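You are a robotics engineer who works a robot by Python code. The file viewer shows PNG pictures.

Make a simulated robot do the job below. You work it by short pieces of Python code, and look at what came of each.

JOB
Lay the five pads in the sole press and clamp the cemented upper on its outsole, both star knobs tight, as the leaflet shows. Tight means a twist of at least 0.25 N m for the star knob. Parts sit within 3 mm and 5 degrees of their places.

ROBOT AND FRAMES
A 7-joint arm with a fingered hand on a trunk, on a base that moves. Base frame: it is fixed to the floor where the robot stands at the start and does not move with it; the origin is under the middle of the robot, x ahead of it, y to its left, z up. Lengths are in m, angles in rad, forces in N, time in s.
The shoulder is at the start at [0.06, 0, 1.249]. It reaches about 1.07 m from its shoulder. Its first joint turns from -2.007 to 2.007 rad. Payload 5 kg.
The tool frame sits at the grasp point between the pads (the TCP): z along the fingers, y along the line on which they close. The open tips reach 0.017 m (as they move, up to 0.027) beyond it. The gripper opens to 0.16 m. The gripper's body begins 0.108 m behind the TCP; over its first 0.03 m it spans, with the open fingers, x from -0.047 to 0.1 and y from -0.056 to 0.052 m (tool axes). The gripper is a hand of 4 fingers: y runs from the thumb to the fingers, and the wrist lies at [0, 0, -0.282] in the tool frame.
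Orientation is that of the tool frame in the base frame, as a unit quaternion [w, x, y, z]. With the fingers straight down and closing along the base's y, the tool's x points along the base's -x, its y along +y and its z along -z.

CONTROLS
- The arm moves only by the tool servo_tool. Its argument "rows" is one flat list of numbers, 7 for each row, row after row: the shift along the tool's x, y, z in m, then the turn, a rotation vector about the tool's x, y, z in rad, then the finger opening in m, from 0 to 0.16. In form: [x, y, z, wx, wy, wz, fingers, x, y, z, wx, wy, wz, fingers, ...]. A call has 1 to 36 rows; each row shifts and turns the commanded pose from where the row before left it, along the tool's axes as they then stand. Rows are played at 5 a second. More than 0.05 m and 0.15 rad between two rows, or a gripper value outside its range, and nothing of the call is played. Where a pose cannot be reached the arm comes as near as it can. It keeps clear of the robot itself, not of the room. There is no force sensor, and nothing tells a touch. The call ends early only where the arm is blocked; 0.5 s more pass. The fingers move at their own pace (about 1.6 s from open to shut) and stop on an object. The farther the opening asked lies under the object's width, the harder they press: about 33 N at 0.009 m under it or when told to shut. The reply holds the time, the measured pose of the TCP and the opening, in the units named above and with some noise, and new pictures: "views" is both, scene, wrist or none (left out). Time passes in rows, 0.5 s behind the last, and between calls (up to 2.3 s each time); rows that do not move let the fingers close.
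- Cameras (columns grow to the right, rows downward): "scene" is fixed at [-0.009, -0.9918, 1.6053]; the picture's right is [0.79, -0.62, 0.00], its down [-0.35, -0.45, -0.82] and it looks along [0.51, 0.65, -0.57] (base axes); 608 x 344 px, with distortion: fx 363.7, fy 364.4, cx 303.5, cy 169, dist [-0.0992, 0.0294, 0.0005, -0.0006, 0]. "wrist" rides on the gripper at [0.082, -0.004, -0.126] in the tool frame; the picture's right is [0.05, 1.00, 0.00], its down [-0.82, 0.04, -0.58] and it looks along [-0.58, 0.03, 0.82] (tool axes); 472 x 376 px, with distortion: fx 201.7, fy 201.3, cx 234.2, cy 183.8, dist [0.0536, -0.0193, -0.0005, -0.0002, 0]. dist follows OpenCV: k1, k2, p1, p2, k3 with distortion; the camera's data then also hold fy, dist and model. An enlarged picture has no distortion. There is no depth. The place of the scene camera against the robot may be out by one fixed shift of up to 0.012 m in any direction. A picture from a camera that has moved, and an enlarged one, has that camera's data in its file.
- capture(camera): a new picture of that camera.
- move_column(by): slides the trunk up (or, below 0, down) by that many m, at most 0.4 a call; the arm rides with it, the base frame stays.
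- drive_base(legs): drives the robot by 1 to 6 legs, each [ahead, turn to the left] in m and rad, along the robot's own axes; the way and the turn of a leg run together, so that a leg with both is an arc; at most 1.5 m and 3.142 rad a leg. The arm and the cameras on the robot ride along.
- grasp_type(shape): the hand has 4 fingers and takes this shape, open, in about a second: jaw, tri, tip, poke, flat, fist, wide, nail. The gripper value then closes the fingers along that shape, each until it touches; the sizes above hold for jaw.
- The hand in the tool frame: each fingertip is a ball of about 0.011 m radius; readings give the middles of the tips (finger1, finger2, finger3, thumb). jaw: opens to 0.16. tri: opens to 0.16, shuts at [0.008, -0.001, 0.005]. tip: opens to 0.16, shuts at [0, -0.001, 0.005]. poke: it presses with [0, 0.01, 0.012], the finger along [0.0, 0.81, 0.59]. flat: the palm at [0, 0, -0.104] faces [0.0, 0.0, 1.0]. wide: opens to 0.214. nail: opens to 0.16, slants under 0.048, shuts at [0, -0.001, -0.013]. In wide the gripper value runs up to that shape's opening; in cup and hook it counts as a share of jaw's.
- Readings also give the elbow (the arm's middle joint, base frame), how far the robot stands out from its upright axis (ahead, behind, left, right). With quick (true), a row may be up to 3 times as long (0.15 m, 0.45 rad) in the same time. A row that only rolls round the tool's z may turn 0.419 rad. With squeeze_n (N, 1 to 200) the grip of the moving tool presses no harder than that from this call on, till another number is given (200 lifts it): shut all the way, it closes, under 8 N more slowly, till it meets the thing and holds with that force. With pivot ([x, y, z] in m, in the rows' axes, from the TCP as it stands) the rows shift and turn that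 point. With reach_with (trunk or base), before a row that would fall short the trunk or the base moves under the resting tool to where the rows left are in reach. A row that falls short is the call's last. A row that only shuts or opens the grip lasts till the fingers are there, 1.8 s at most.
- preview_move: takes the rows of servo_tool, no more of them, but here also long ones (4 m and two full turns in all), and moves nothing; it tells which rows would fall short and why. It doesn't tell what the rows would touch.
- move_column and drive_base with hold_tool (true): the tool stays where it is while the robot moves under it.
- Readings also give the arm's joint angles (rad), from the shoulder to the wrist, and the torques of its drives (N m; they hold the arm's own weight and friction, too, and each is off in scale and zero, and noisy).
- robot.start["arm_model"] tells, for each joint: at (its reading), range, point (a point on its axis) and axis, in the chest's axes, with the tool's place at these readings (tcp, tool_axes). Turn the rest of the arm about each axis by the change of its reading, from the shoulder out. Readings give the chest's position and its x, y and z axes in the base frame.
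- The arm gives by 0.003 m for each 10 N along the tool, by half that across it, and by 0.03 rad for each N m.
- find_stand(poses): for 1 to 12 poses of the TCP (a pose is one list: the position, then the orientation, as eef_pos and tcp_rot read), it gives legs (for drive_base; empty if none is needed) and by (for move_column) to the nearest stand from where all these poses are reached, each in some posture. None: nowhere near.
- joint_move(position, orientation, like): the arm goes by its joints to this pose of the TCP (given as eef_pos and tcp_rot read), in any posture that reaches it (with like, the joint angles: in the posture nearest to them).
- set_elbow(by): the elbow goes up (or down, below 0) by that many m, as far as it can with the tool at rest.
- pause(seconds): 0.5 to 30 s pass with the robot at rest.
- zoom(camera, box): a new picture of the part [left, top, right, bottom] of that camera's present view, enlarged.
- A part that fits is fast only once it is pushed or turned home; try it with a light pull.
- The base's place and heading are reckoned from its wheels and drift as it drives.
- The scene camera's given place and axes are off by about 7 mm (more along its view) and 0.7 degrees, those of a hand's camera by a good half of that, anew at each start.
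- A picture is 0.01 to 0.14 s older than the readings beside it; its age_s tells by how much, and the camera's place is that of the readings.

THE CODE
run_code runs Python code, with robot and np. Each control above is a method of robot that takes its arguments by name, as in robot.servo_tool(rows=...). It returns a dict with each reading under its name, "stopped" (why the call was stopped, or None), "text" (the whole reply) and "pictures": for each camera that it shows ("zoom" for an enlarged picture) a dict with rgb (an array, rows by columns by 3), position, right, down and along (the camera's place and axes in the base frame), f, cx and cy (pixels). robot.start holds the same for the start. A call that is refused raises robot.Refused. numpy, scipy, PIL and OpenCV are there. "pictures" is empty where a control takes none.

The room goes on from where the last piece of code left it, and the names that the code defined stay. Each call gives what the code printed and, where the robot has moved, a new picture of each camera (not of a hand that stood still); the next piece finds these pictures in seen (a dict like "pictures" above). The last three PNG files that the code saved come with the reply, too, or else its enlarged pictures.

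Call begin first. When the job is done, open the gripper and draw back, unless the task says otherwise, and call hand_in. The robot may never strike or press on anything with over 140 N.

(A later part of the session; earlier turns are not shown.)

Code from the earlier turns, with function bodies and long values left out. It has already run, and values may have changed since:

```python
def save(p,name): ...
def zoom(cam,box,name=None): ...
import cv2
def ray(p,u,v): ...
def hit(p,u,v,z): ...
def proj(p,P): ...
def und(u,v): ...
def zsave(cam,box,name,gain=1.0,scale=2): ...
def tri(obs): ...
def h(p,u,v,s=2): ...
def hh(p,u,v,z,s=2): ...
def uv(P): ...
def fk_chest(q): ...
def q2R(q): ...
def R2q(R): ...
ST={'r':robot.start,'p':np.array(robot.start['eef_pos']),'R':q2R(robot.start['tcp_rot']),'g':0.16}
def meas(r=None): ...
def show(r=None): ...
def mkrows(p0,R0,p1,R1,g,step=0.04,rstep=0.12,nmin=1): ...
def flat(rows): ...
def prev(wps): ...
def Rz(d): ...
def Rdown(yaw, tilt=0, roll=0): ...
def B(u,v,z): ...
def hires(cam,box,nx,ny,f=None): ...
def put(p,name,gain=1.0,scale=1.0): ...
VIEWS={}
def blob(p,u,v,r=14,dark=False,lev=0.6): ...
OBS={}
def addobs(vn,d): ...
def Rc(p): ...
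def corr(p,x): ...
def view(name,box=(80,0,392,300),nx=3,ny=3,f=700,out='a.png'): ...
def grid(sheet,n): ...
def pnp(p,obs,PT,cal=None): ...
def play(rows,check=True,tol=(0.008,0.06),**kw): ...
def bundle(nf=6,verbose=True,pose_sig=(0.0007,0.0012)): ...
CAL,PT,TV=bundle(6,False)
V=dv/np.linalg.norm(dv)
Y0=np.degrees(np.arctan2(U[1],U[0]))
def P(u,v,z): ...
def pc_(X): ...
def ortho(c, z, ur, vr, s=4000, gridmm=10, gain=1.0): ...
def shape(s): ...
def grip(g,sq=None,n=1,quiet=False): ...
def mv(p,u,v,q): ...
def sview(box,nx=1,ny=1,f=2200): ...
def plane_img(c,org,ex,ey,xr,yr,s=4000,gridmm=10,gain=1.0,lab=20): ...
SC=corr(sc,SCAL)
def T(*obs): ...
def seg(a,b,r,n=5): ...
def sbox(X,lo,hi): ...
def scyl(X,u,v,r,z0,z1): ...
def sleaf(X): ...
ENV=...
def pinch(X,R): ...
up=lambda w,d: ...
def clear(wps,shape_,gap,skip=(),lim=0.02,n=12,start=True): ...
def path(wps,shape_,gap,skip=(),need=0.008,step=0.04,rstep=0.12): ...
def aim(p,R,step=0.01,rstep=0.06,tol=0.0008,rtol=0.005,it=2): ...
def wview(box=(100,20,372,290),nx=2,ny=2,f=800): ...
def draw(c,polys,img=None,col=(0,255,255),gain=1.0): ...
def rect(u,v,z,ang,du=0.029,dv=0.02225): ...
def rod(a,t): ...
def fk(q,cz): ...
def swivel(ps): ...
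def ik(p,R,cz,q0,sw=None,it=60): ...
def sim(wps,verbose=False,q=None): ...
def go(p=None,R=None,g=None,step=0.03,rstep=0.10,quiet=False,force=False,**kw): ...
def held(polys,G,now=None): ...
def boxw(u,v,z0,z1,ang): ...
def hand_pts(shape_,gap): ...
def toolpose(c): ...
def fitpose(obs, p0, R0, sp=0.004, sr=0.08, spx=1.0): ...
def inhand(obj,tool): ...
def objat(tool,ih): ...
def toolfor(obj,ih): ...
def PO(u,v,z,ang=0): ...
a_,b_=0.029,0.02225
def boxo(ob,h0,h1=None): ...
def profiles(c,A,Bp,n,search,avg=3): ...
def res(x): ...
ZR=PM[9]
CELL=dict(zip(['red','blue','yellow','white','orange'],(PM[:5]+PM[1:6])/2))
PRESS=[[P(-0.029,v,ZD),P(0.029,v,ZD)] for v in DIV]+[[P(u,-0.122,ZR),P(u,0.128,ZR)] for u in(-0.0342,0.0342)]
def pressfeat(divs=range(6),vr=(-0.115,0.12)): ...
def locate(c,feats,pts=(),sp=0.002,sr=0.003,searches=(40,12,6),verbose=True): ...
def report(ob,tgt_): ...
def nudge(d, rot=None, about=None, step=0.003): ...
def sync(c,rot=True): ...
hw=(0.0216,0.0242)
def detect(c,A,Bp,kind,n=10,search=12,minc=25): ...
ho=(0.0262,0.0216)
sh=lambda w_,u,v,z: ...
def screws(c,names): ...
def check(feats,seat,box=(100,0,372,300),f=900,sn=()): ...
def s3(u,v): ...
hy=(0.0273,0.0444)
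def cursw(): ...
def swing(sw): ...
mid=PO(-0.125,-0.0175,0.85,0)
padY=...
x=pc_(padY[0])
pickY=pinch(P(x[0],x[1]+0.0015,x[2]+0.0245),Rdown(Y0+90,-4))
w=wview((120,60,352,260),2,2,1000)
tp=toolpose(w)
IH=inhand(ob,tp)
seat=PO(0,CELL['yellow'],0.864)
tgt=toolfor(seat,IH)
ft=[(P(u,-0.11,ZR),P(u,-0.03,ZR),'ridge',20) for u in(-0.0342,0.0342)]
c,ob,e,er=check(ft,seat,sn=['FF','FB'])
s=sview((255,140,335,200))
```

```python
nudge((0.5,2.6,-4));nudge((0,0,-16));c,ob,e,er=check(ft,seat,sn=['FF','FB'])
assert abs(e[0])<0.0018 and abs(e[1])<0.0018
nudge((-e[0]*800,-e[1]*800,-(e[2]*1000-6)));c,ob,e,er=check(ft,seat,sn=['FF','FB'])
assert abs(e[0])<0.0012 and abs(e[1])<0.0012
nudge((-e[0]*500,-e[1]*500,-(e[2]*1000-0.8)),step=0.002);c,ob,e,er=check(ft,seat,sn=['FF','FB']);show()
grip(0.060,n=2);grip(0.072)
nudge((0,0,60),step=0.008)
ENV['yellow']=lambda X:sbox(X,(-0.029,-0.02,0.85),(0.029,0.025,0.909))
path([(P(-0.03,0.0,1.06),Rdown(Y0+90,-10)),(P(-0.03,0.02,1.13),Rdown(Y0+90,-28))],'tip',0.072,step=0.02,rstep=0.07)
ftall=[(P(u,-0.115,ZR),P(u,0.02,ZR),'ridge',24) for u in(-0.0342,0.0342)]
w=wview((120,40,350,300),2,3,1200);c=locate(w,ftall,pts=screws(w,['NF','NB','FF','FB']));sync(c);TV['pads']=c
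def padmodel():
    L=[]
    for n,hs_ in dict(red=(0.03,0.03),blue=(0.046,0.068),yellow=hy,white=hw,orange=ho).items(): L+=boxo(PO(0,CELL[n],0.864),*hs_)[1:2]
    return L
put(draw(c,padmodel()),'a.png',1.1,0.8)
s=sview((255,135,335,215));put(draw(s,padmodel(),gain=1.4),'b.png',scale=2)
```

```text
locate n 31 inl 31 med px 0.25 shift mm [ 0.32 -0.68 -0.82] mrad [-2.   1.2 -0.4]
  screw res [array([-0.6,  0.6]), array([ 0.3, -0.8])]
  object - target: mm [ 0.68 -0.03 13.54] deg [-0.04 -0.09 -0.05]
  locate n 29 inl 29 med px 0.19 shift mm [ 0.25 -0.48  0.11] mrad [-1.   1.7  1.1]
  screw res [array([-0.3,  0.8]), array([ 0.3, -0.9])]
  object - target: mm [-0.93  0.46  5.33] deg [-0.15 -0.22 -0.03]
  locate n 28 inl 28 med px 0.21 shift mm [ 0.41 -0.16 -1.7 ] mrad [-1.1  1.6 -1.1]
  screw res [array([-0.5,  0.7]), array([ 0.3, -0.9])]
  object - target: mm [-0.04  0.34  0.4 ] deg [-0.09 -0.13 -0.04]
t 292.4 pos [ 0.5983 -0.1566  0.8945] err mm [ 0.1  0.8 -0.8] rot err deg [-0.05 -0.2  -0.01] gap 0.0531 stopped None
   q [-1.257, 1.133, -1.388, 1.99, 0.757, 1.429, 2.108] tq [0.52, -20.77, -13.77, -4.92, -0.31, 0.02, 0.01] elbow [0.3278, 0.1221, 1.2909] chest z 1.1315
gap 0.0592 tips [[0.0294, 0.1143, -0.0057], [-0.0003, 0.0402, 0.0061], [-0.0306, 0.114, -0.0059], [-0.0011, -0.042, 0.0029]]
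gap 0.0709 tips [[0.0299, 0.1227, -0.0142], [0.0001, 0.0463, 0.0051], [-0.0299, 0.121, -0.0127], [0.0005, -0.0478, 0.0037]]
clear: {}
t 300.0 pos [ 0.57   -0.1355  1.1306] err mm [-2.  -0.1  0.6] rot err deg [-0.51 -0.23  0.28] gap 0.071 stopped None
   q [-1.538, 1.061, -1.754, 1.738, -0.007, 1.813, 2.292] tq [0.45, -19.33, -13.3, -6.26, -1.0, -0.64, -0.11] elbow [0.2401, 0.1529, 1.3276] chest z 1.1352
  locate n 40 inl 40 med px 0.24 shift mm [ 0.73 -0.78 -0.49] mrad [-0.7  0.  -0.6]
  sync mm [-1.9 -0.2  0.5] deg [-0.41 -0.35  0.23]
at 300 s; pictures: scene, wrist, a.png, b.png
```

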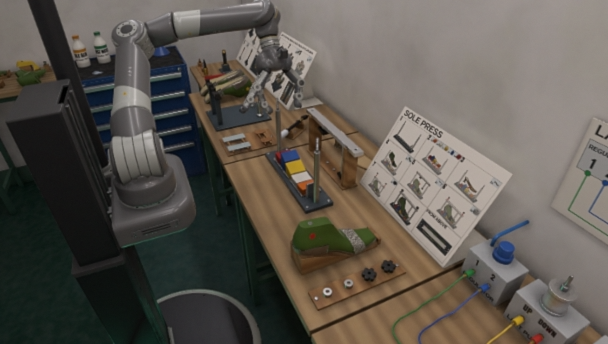

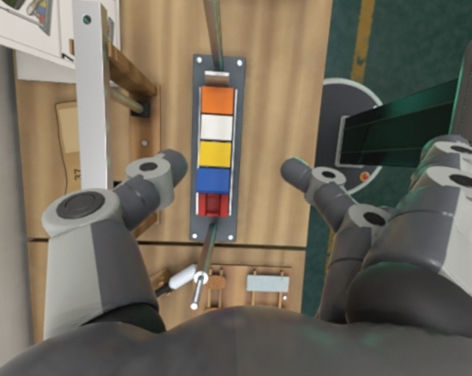

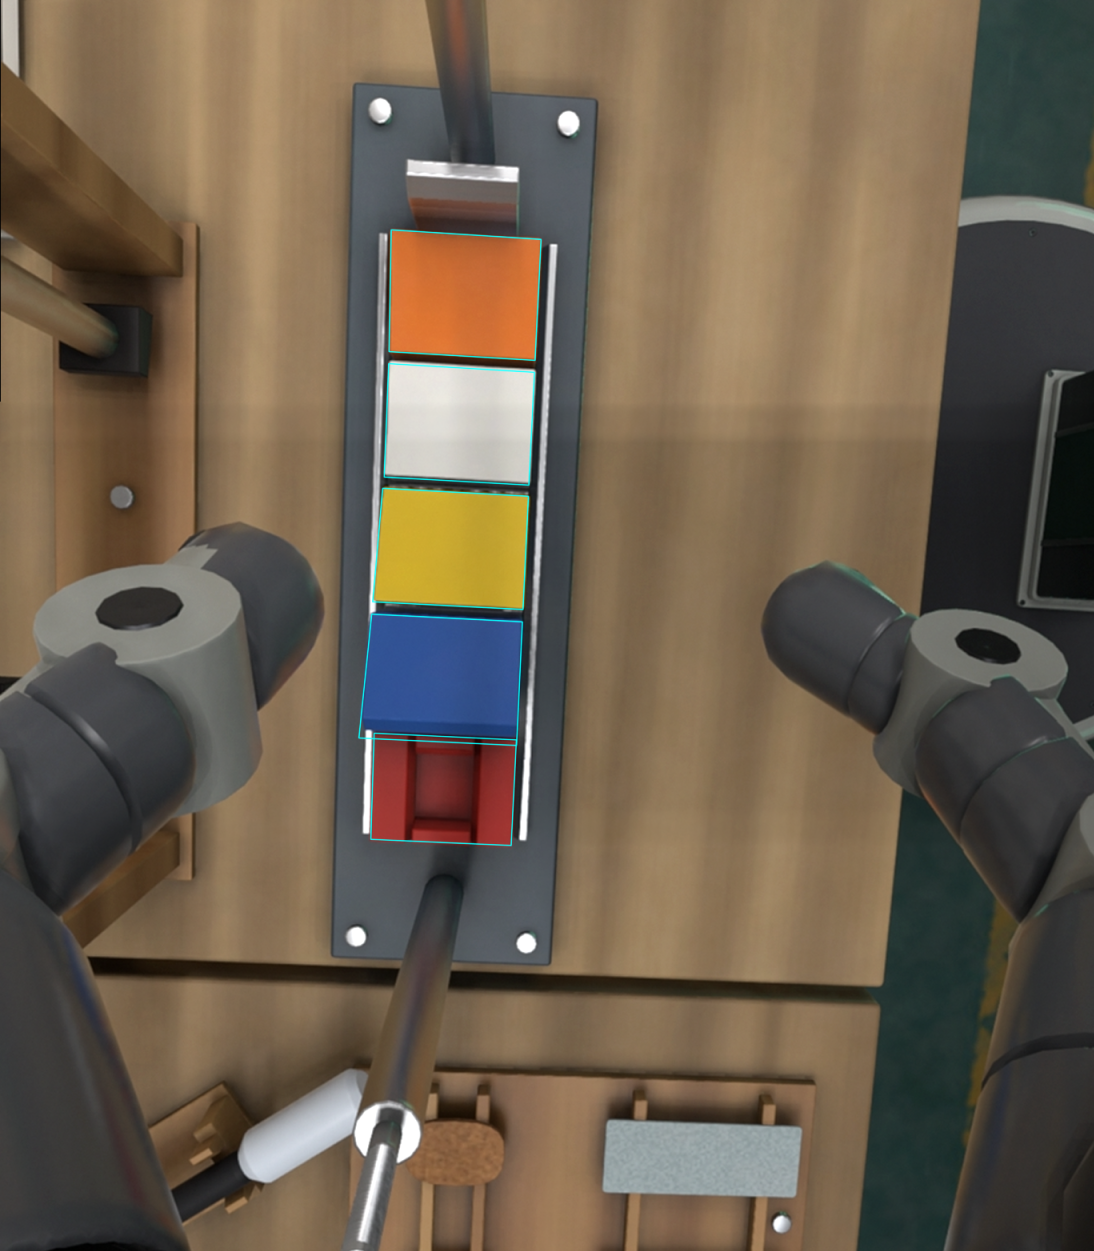

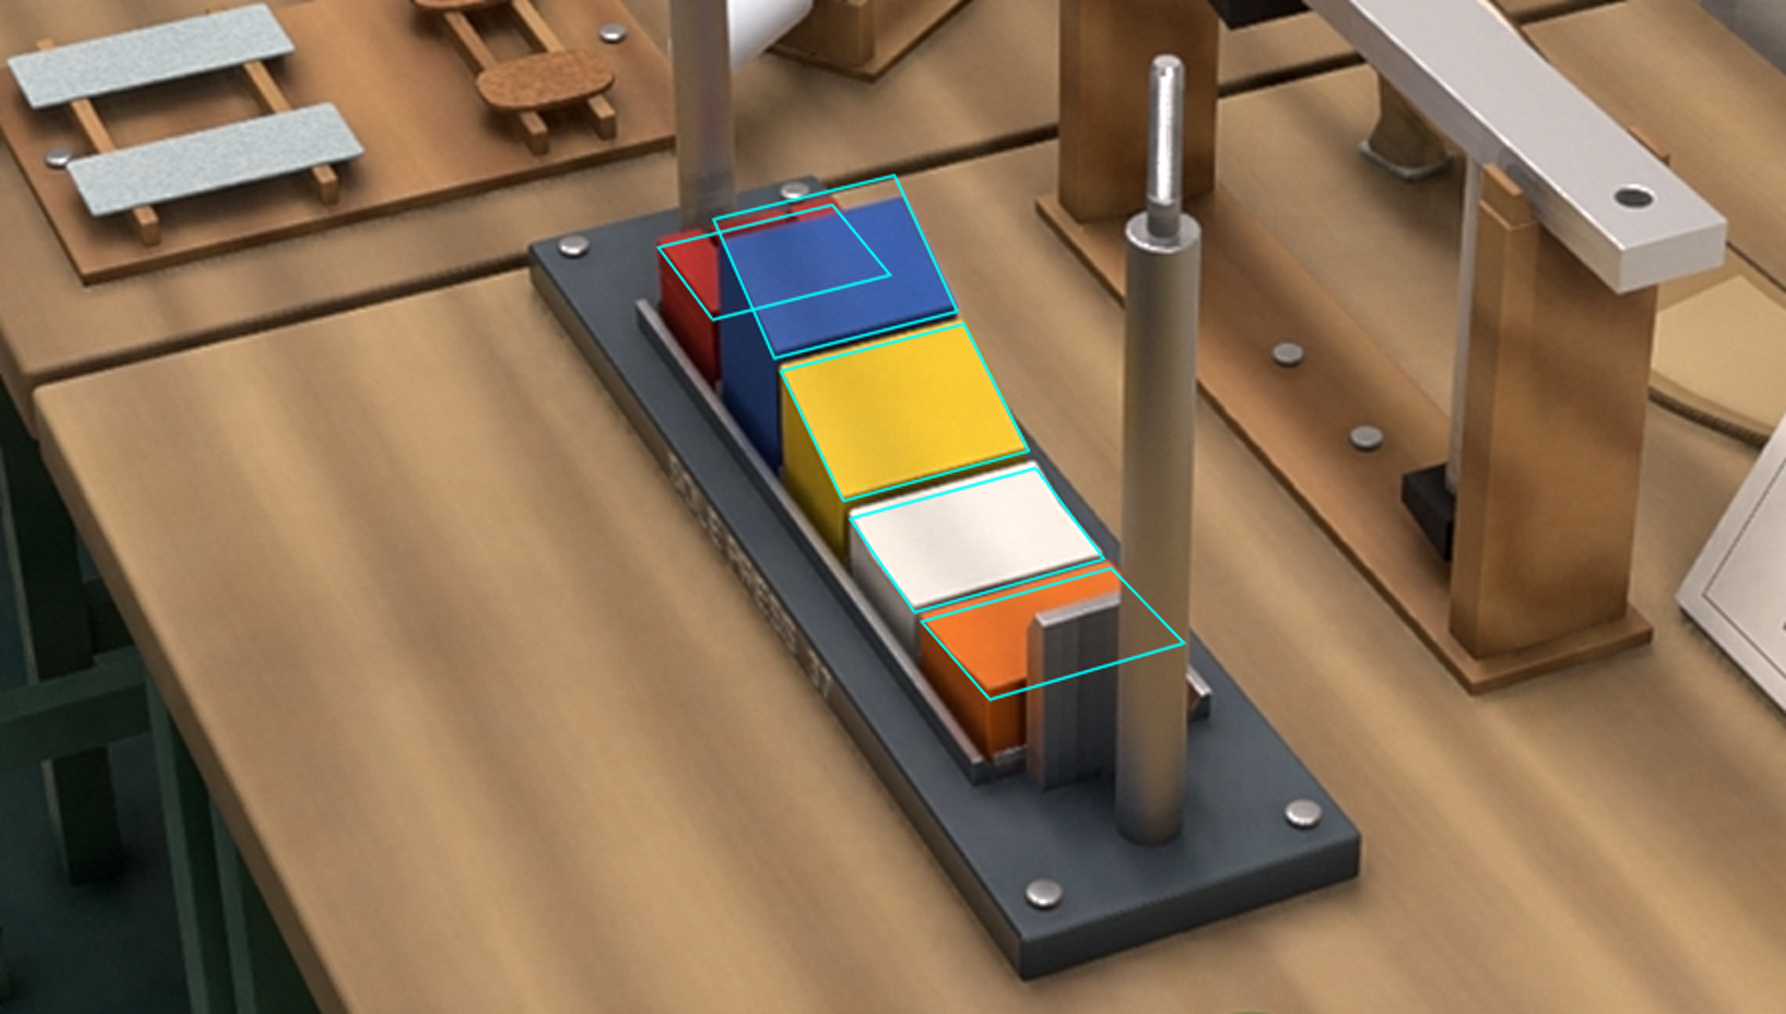

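```python
go(P(-0.03,0.02,1.15),Rdown(Y0+90,-10),step=0.02,rstep=0.07)
r=robot.move_column(by=0.13,hold_tool=True); ST['r']=r; show()
wp=[(P(0.12,0.02,1.15),Rdown(Y0+90,-10)),(P(0.245,0.03,1.08),Rdown(Y0+90,-20))]
print(sim(wp,True));clear(wp,'tip',0.072)
```

```text
t 301.4 pos [ 0.5716 -0.1364  1.1497] err mm [-0.4 -1.  -0.3] rot err deg [ 0.22  0.15 -0.06] gap 0.071 stopped None
   q [-1.489, 0.855, -1.766, 1.759, 0.082, 1.859, 2.194] tq [-0.14, -15.47, -10.86, -8.43, -0.37, -0.25, 0.0] elbow [0.2357, 0.1057, 1.3954] chest z 1.1353
   predicted [-1.49  0.86 -1.76  1.76  0.09  1.85  2.2 ]
t 303.9 pos [ 0.5736 -0.1369  1.1499] err mm [ 1.6 -1.5 -0.1] rot err deg [-0.04  0.09 -0.14] gap 0.071 stopped None
   q [-1.456, 1.023, -1.623, 1.953, 0.405, 1.602, 2.218] tq [-0.15, -18.1, -12.56, -5.84, -0.51, -0.03, -0.05] elbow [0.2653, 0.14, 1.4666] chest z 1.2634
   sim [-1.04  1.1  -1.44  1.44  0.39  1.74  2.26] sw 66
   sim [-0.68  1.38 -1.38  0.73  0.34  1.91  2.48] sw 76
((0.5184081983490367, 7), np.float64(1.6143555994164194), array([-0.6815,  1.3822, -1.3785,  0.7288,  0.3379,  1.9116,  2.4836]))
clear: {}
at 304 s; pictures: scene, wrist
```

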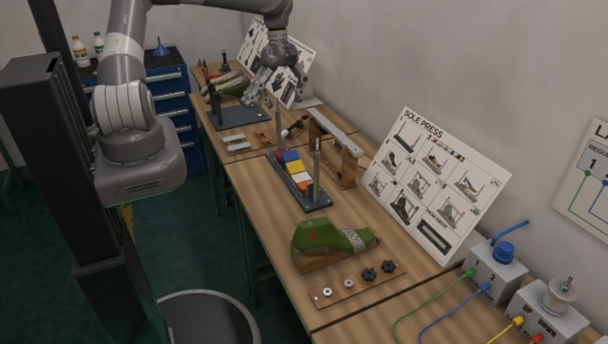

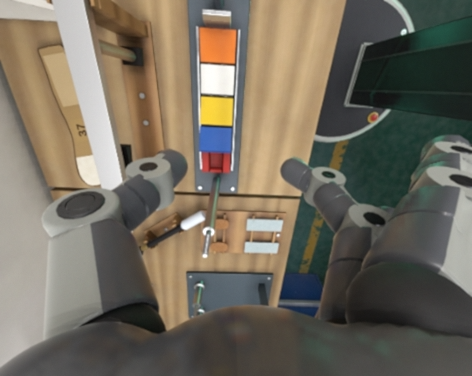

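```python
swing(45)
go(*wp[0],step=0.025,quiet=True);go(*wp[1],step=0.02)
p=view('o1',box=(110,0,400,300),nx=3,ny=3,f=1000,out='a.png')
wp=[(P(0.245,-0.02,1.08),Rdown(Y0+90,10))]
print(sim(wp,True));clear(wp,'tip',0.072)
go(*wp[0],step=0.02,rstep=0.07)
p=view('o2',box=(110,0,400,300),nx=3,ny=3,f=1000,out='b.png')
```

```text
swivel 64 -> 46 [-1.44, 0.75, -1.433, 1.953, 0.243, 1.368, 2.513]
t 308.8 pos [ 0.8421 -0.1883  1.0797] err mm [-0.3 -1.5 -0.3] rot err deg [ 0.53  0.29 -0.17] gap 0.071 stopped None
   q [-0.641, 1.3, -1.134, 0.714, 0.147, 1.834, 2.583] tq [-0.45, -33.81, -8.35, -5.68, -0.67, -0.26, -0.08] elbow [0.4732, -0.04, 1.3502] chest z 1.2635
   predicted [-0.65  1.3  -1.14  0.73  0.15  1.82  2.59]
   sim [-0.45  1.11 -0.91  0.99  0.47  1.69  2.29] sw 46
((0.4580304311747496, 7), np.float64(1.682171465754262), array([-0.4502,  1.1074, -0.9138,  0.9931,  0.4658,  1.692 ,  2.2916]))
clear: {}
t 311.4 pos [ 0.832  -0.2349  1.0784] err mm [ 0.7  0.6 -1.6] rot err deg [ 0.29 -0.04 -0.13] gap 0.071 stopped None
   q [-0.445, 1.108, -0.908, 0.99, 0.468, 1.693, 2.292] tq [-0.12, -32.21, -8.02, -8.05, 0.41, 0.35, -0.06] elbow [0.4718, -0.1137, 1.4162] chest z 1.2637
   predicted [-0.45  1.11 -0.91  0.99  0.47  1.69  2.29]
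at 312 s; pictures: scene, wrist, a.png, b.png
```

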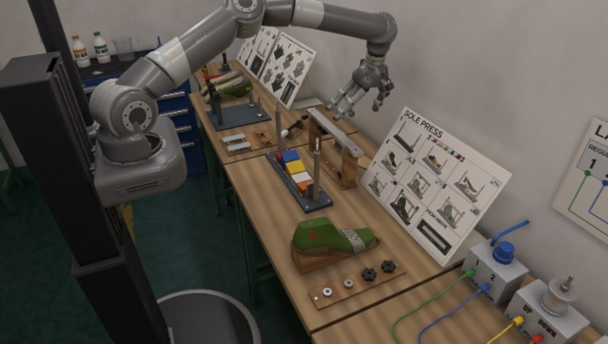

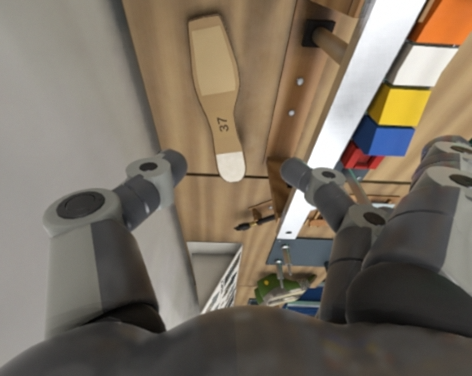

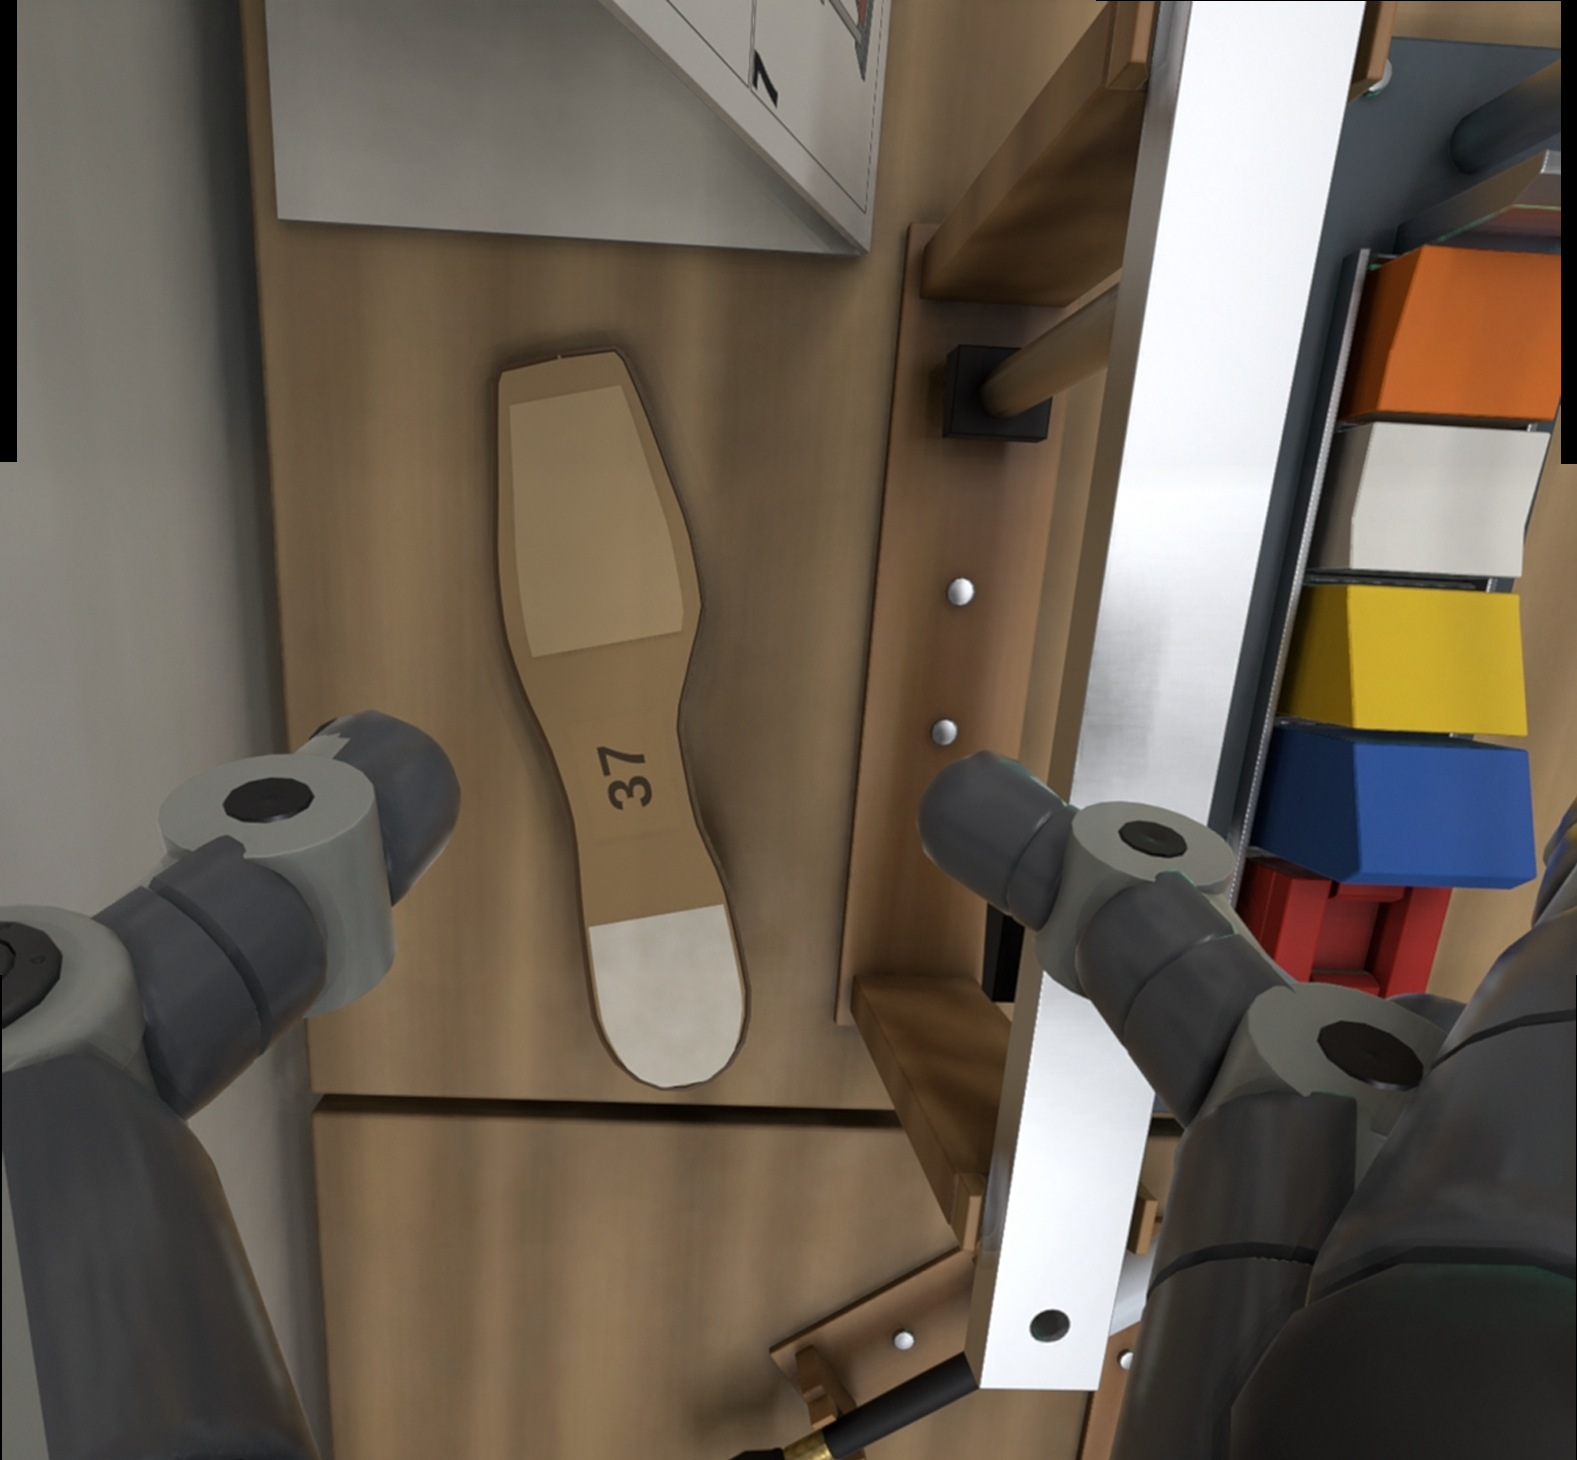

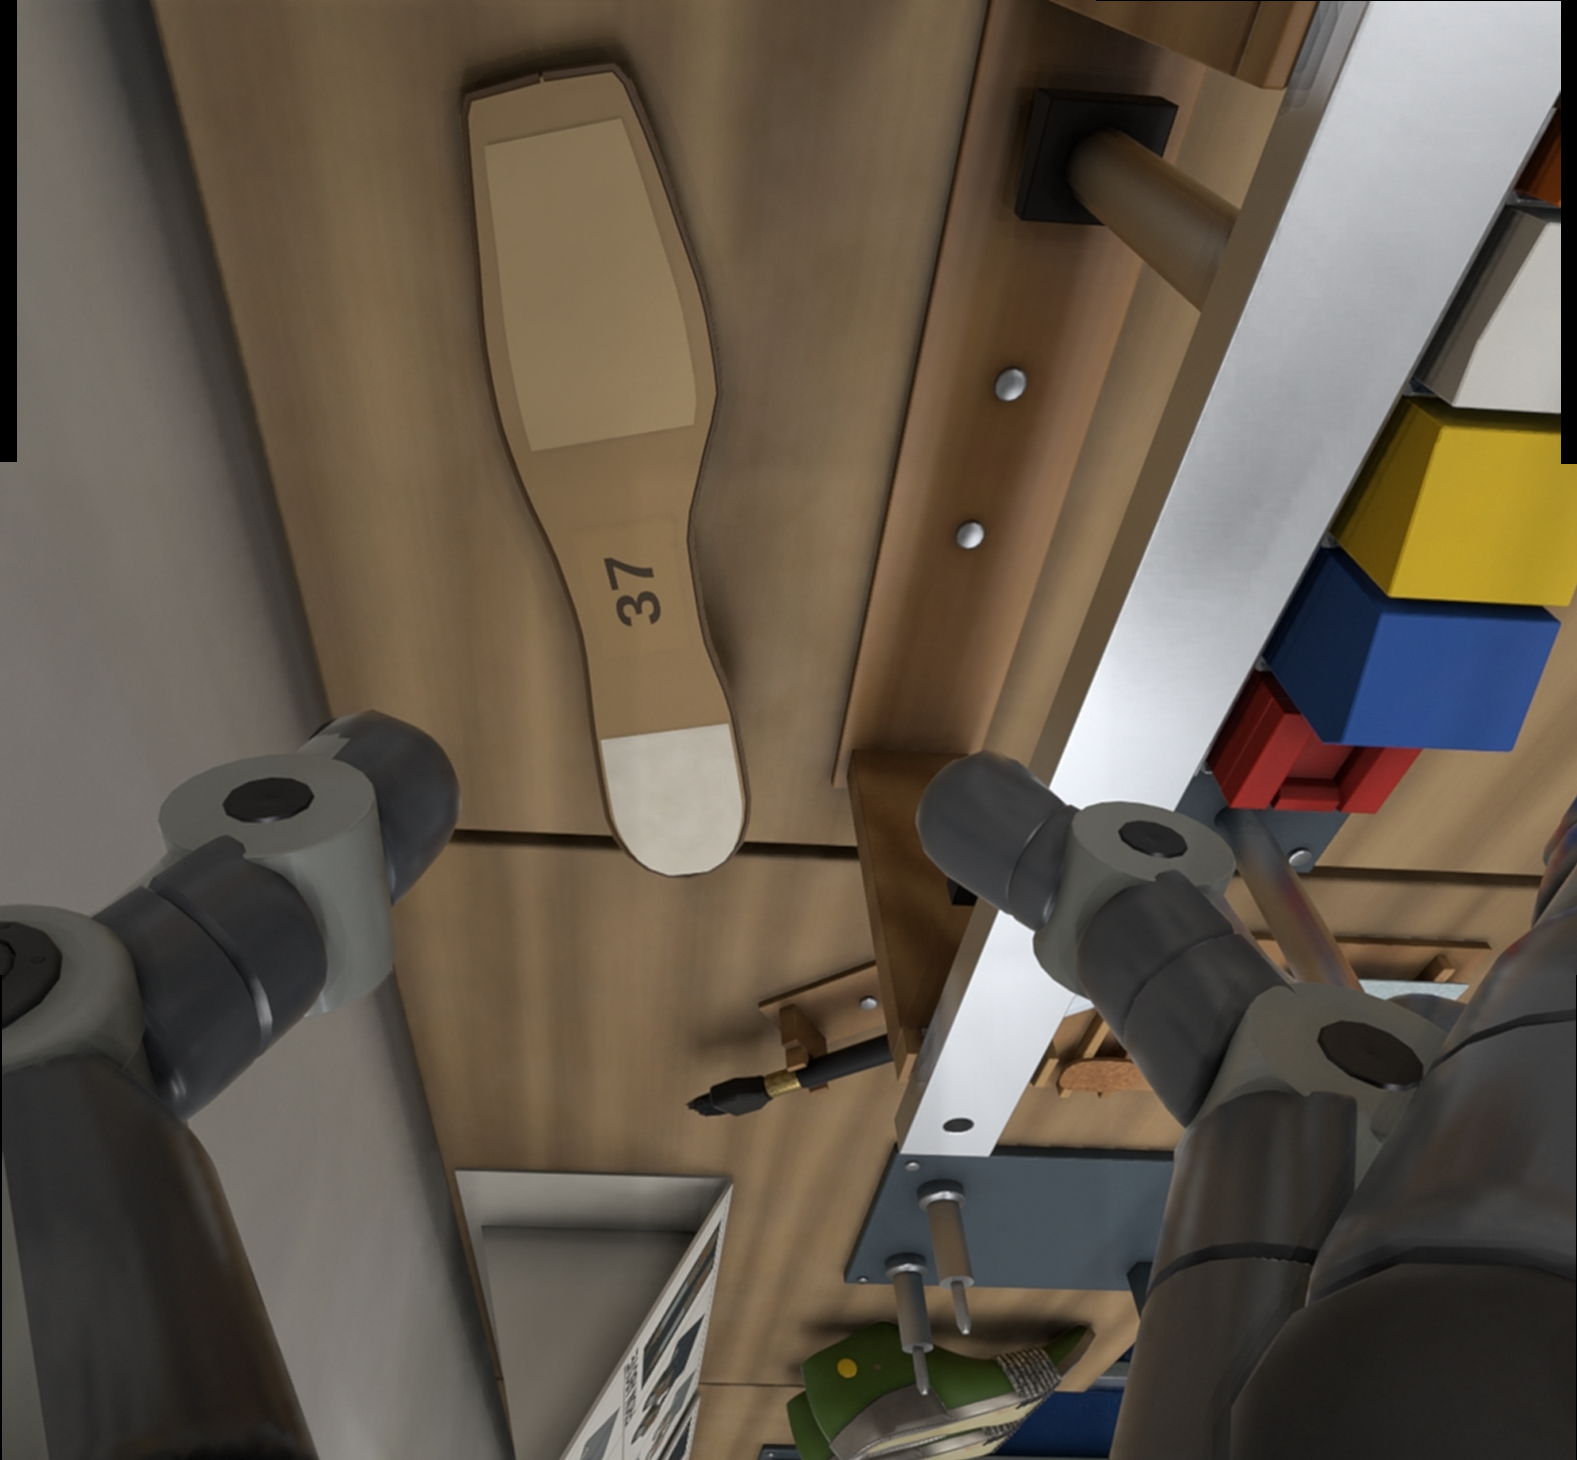

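```python
def corner(c,u,v,r=5):
    g=cv2.cvtColor(c['rgb'],cv2.COLOR_RGB2GRAY).astype(np.float32)
    p=cv2.cornerSubPix(g,np.float32([[[u,v]]]),(r,r),(-1,-1),(3,30,0.01))[0,0]
    return p if np.hypot(p[0]-u,p[1]-v)<3 else np.array([u,v],float)
c=corr(VIEWS['o1'],CAL);pts=screws(c,['S1','S2'])+[(PT['HF'],np.array(blob(c,1049,1325,r=30,dark=True,lev=0.35)))]
c=locate(c,[(P(0.0342,-0.115,ZR),P(0.0342,0.05,ZR),'ridge',20)],pts=pts,searches=(10,6));TV['o1']=c;print([np.round(proj(c,X)[0]-o,1) for X,o in pts])
c=corr(VIEWS['o2'],CAL);pts=screws(c,['S1','S2','FF'])+[(PT['HF'],np.array(blob(c,958,1125,r=24,dark=True,lev=0.35)))]
c=locate(c,[],pts=pts,searches=(10,));TV['o2']=c;print([np.round(proj(c,X)[0]-o,1) for X,o in pts]);sync(c)
F={'pt+':dict(o1=(510,404),o2=(485,147),v7=(812,510),v9=(1096,294)),'pt-':dict(o1=(621,386),o2=(622,118),v7=(757,517),v9=(1033,308)),
'ph+':dict(o1=(532,657),o2=(531,451),v7=(820,389),v9=(1130,141),v15=(447,871)),'ph-':dict(o1=(682,630),o2=(694,425),v7=(736,402),v15=(444,838)),
'w+':dict(o1=(589,927),o2=(601,740),v7=(832,229),v14=(737,930),v15=(559,921)),'w-':dict(o1=(723,905),o2=(728,724),v7=(746,245),v14=(729,901),v15=(564,892)),
'notch':dict(o1=(559,358),o2=(542,80),v7=(785,527)),
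'toe+':dict(o1=(501,372),o2=(469,101),v7=(812,522)),'toe-':dict(o1=(614,351),o2=(613,71),v7=(757,530))}
SF_={}
for k,d in F.items():
    X,e=tri([(TV[a],*(corner(TV[a],*o) if k[0] in 'pw' else o)) for a,o in d.items()]);SF_[k]=X;print(k,np.round(pc_(X)*1000,1),np.round(e*1000,1))
for a,b in [('pt+','pt-'),('ph+','ph-'),('w+','w-'),('toe+','toe-')]:
    d=pc_(SF_[a])-pc_(SF_[b]);print(a,'len',np.linalg.norm(d)*1000,'ang',np.degrees(np.arctan2(d[1],d[0])))
def crop(c,X,r=60,s=4,gain=1.5):
    u,v=proj(c,X)[0];t=cv2.getRectSubPix(c['rgb'],(2*r,2*r),(float(u),float(v)))
    return np.clip(cv2.resize(t,None,fx=s,fy=s,interpolation=cv2.INTER_CUBIC)*float(gain),0,255).astype(np.uint8)
Xh=P(0.25,0.125,0.875)
put(np.hstack([crop(TV['v14'],Xh,60,5,2),crop(TV['v15'],Xh,60,5,2),crop(SC,Xh,60,5)]),'a.png')
```

```text
locate n 20 inl 20 med px 0.47 shift mm [ 1.84 -0.61 -0.41] mrad [-0.4  1.  -1.1]
[array([-2.3,  0.6]), array([-2.1,  0.4]), array([ 0.4, -1.3])]
  locate n 0 inl 1 med px 0.00 shift mm [ 1.91 -2.53  0.26] mrad [0.1 0.1 1.9]
[array([0.6, 0.4]), array([-1.7, -0.8]), array([0.8, 0.6]), array([ 0.3, -0.2])]
  sync mm [ 1.2 -1.5 -1.5] deg [ 0.54  0.13 -0.09]
pt+ [306.1 -64.4 859.3] [0.7 1.1 2.4 1.5]
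pt- [269.1 -72.8 857.4] [0.4 0.3 0.6 0.1]
ph+ [298.3  18.1 853.4] [0.3 0.6 0.6 0.9 0.9]
ph- [244.5   5.9 855. ] [0.5 0.6 0.9 0.5]
w+ [274.3 108.  893.1] [0.3 0.3 0.7 2.1 1.5]
w- [225.9  96.6 894.3] [0.2 0.2 0.1 0.2 0.5]
notch [289.7 -79.5 858.1] [0.6 0.6 1.2]
toe+ [308.7 -74.3 858.8] [0.5 0.3 0.6]
toe- [271.  -82.6 856.9] [0.3 0.1 0.4]
pt+ len 38.03502555473512 ang 12.760015392654134
ph+ len 55.21990660562608 ang 12.702225120276712
w+ len 49.74748109222221 ang 13.254714935216466
toe+ len 38.59400743315416 ang 12.43976572883957
at 312 s; pictures: a.png
```

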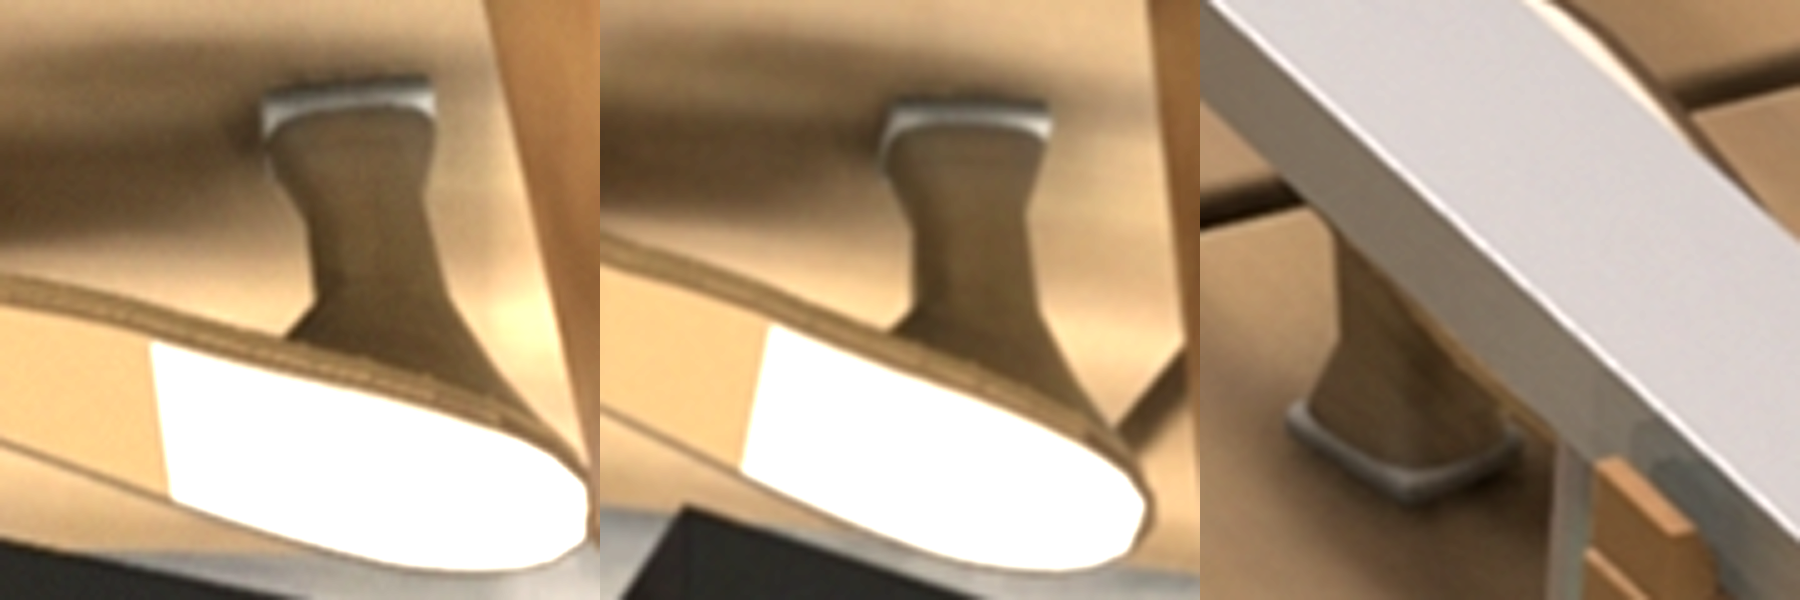

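```python
for k,d in F.items():
    for a,o in d.items(): OBS[(a,'s'+k)]=tuple(map(float,corner(TV[a],*o) if k[0] in 'pw' else o))
for vn,names in [('o1',['S1','S2']),('o2',['S1','S2','FF']),('v20',['NF','NB','S1','S2'])]:
    for n,(X,o) in zip(names,screws(TV[vn],names)): OBS[(vn,n)]=tuple(o)
OBS[('o1','HF')]=blob(TV['o1'],1049,1325,r=30,dark=True,lev=0.35);OBS[('o2','HF')]=blob(TV['o2'],958,1125,r=24,dark=True,lev=0.35)
OBS[('v20','TN')]=blob(TV['v20'],736,988,r=14,lev=0.85);OBS[('v20','HN')]=blob(TV['v20'],386,864,r=18,dark=True,lev=0.35)
for k,d in {'leafc':dict(o1=(868,252),v7=(640,570),v20=(409,751)),'leafb':dict(o1=(277,218),v7=(891,578)),'brushs':dict(o1=(903,1339),o2=(868,1003),v2=(383,880)),
 'brc1':dict(o1=(981,1388),o2=(902,1153),v2=(247,875)),'brc2':dict(o1=(1098,1390),o2=(990,1156),v2=(303,875)),'stb':dict(o1=(837,1023),o2=(834,787))}.items():
    for a,o in d.items(): OBS[(a,k)]=tuple(map(float,o))
OBS.pop(('v7','spt+'))
CAL2,PT2,TV2=bundle(6,False)
for k in PT2:
    if k in PT and len(k)==2 or k not in PT: print(k,np.round(pc_(PT2[k])*1000,1),np.round((PT2[k]-PT[k])*1000,1) if k in PT else '')
for key,o in OBS.items():
    if key[1] in PT2:
        e=proj(TV2[key[0]],PT2[key[1]])[0]-o
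        if np.abs(e).max()>1.8 and key[1] not in PT or (key[0] in('o1','o2') and np.abs(e).max()>1): print(key,np.round(e,1))
def uncrop(c,X,x,y,off=0,r=60,s=5):
    u,v=proj(c,X)[0]; return u+(x-off+0.5)/s-r,v+(y+0.5)/s-r
for nm,c,c2,off,pp in [('v14',TV['v14'],TV2['v14'],0,[(263,92),(430,75)]),('v15',TV['v15'],TV2['v15'],600,[(888,103),(1050,102)]),('SC',SC,SC,1200,[(1288,432),(1410,503),(1522,455)])]:
    print(nm,[np.round(pc_(hit(c2,*uncrop(c,Xh,x,y,off),0.85))*1000,1) for x,y in pp])
```

```text
cal mm [-1.6527  1.9186 -0.5338] deg [-0.2639  0.4403 -0.1777] [] rms px 0.7504628749607769 sd mm [0.2497 0.4622 0.9176] pose rms [0.5274 0.5577 0.5543 0.953  0.9194 0.8865]
FB [ 37.  176.6 867.5] [-0.8  0.2  1.1]
FF [-38.8 176.3 867.7] [-0.6  0.1  0.7]
HF [ 144.4  170.8 1013.4] [-0.8  0.5  0.5]
HN [ 145.  -139.5 1013.6] [-0.1  0.9  0.3]
NB [  37.6 -170.   868.5] [0.1 1.  1.3]
NF [ -38.2 -170.1  868.5] [0.2 0.8 1.2]
OB [ 26.8 316.3 856. ] [-1.1 -0.1  1.1]
OF [-170.1  319.   852.6] [-0.8 -0.8  1.5]
S1 [144.7 -11.5 858.2] [-0.6  0.8  1.1]
S2 [144.3  38.5 858.8] [-0.9  0.7  1.6]
TF [  -0.7  155.4 1097.1] [-0.6  0.3  0.1]
TN [  -0.  -154.9 1097.5] [ 0.   0.3 -0.1]
brc1 [ 160.9  187.7 1016.5] 
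brc2 [ 130.7  186.8 1017.2] 
brushs [130.5 309.3 855.9] 
leafb [ 382.9 -117.7  845.5] 
leafc [ 188.4 -116.1  855.1] 
snotch [288.7 -78.5 857.4] 
sph+ [297.2  19.1 855.2] 
sph- [244.    7.1 856.1] 
spt+ [305.1 -63.4 857.7] 
spt- [268.3 -71.7 857.4] 
stb [173.9 157.5 856.2] 
stoe+ [308.  -73.2 858.2] 
stoe- [270.3 -81.5 857.7] 
sw+ [273.  108.4 894.5] 
sw- [224.9  97.3 895.3] 
('o2', 'spt+') [-0.4  1.1]
('v9', 'spt+') [-1.5  2.2]
('v7', 'sph-') [ 2.4 -0.6]
('v14', 'sw+') [-2.9  1.2]
('v7', 'snotch') [-2.2  0.5]
('o2', 'S1') [1.2 0.1]
('o2', 'brc1') [-1.4  3.2]
('v2', 'brc1') [ 2.9 -1.2]
('o2', 'brc2') [-2.1  3.8]
('v2', 'brc2') [ 3.  -0.9]
v14 [array([235.3, 121.7, 850. ]), array([229.7, 146.3, 850. ])]
v15 [array([236.6, 120.8, 850. ]), array([229.3, 145.7, 850. ])]
SC [array([229.3, 143. , 850. ]), array([235.2, 120.1, 850. ]), array([254.8, 124.5, 850. ])]
at 312 s; pictures: none, as the robot has not moved
```

```python
put(np.vstack([plane_img(TV[k],P(0.029,0,0),V,np.array([0,0,-1.]),(-0.13,0.135),(-0.94,-0.855),s=6000,gridmm=5,lab=10,gain=g) for k,g in (('o1',1.3),('o2',1.3))]),'a.png')
solW=PO(0.2417,0.135,0.851,12.6)
SP={k[1:]:solW[1].T@(X-solW[0]) for k,X in PT2.items() if k[0]=='s' and k!='stb'}
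for k,x in SP.items(): print(k,np.round(x*1000,1))
def zt(y): return np.interp(y,[-0.225,-0.20,-0.15,-0.135,-0.125,-0.033,0.03],[0.0075,0.0062,0.003,0.003,0.0048,0.044,0.068])
def soleortho(c,ob,s=5000,gain=1.3):
    xs=np.arange(-0.05,0.05,1/s);ys=np.arange(-0.23,0.04,1/s);Yg,Xg=np.meshgrid(ys,xs)
    W=ob[0]+np.stack([Xg,Yg,zt(Yg)],-1).reshape(-1,3)@ob[1].T;px=proj(c,W).reshape(*Xg.shape,2).astype(np.float32)
    im=np.clip(cv2.remap(c['rgb'],px[...,0],px[...,1],cv2.INTER_CUBIC)*float(gain),0,255).astype(np.uint8)
    for y in range(-220,40,10):
        X=int((y/1000+0.23)*s);cv2.putText(im,str(y),(X-14,12),0,0.38,(255,255,0),1)
        for x in range(-40,50,10): cv2.circle(im,(X,int((x/1000+0.05)*s)),1,(0,255,255),-1)
    for x in range(-40,50,10): cv2.putText(im,str(x),(0,int((x/1000+0.05)*s)+4),0,0.38,(255,255,0),1)
    return im
put(np.vstack([soleortho(TV2[k],solW) for k in ('o1','v7','v15')]),'b.png')
```

```text
notch [  -0.7 -218.6    6.4]
ph+ [  28.9 -125.2    4.2]
ph- [ -25.6 -125.3    5.1]
pt+ [  18.6 -207.5    6.7]
pt- [ -19.2 -207.5    6.4]
toe+ [  19.3 -217.6    7.2]
toe- [ -19.4 -217.5    6.7]
w+ [ 24.8 -32.8  43.5]
w- [-24.6 -33.1  44.3]
at 312 s; pictures: a.png, b.png
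```

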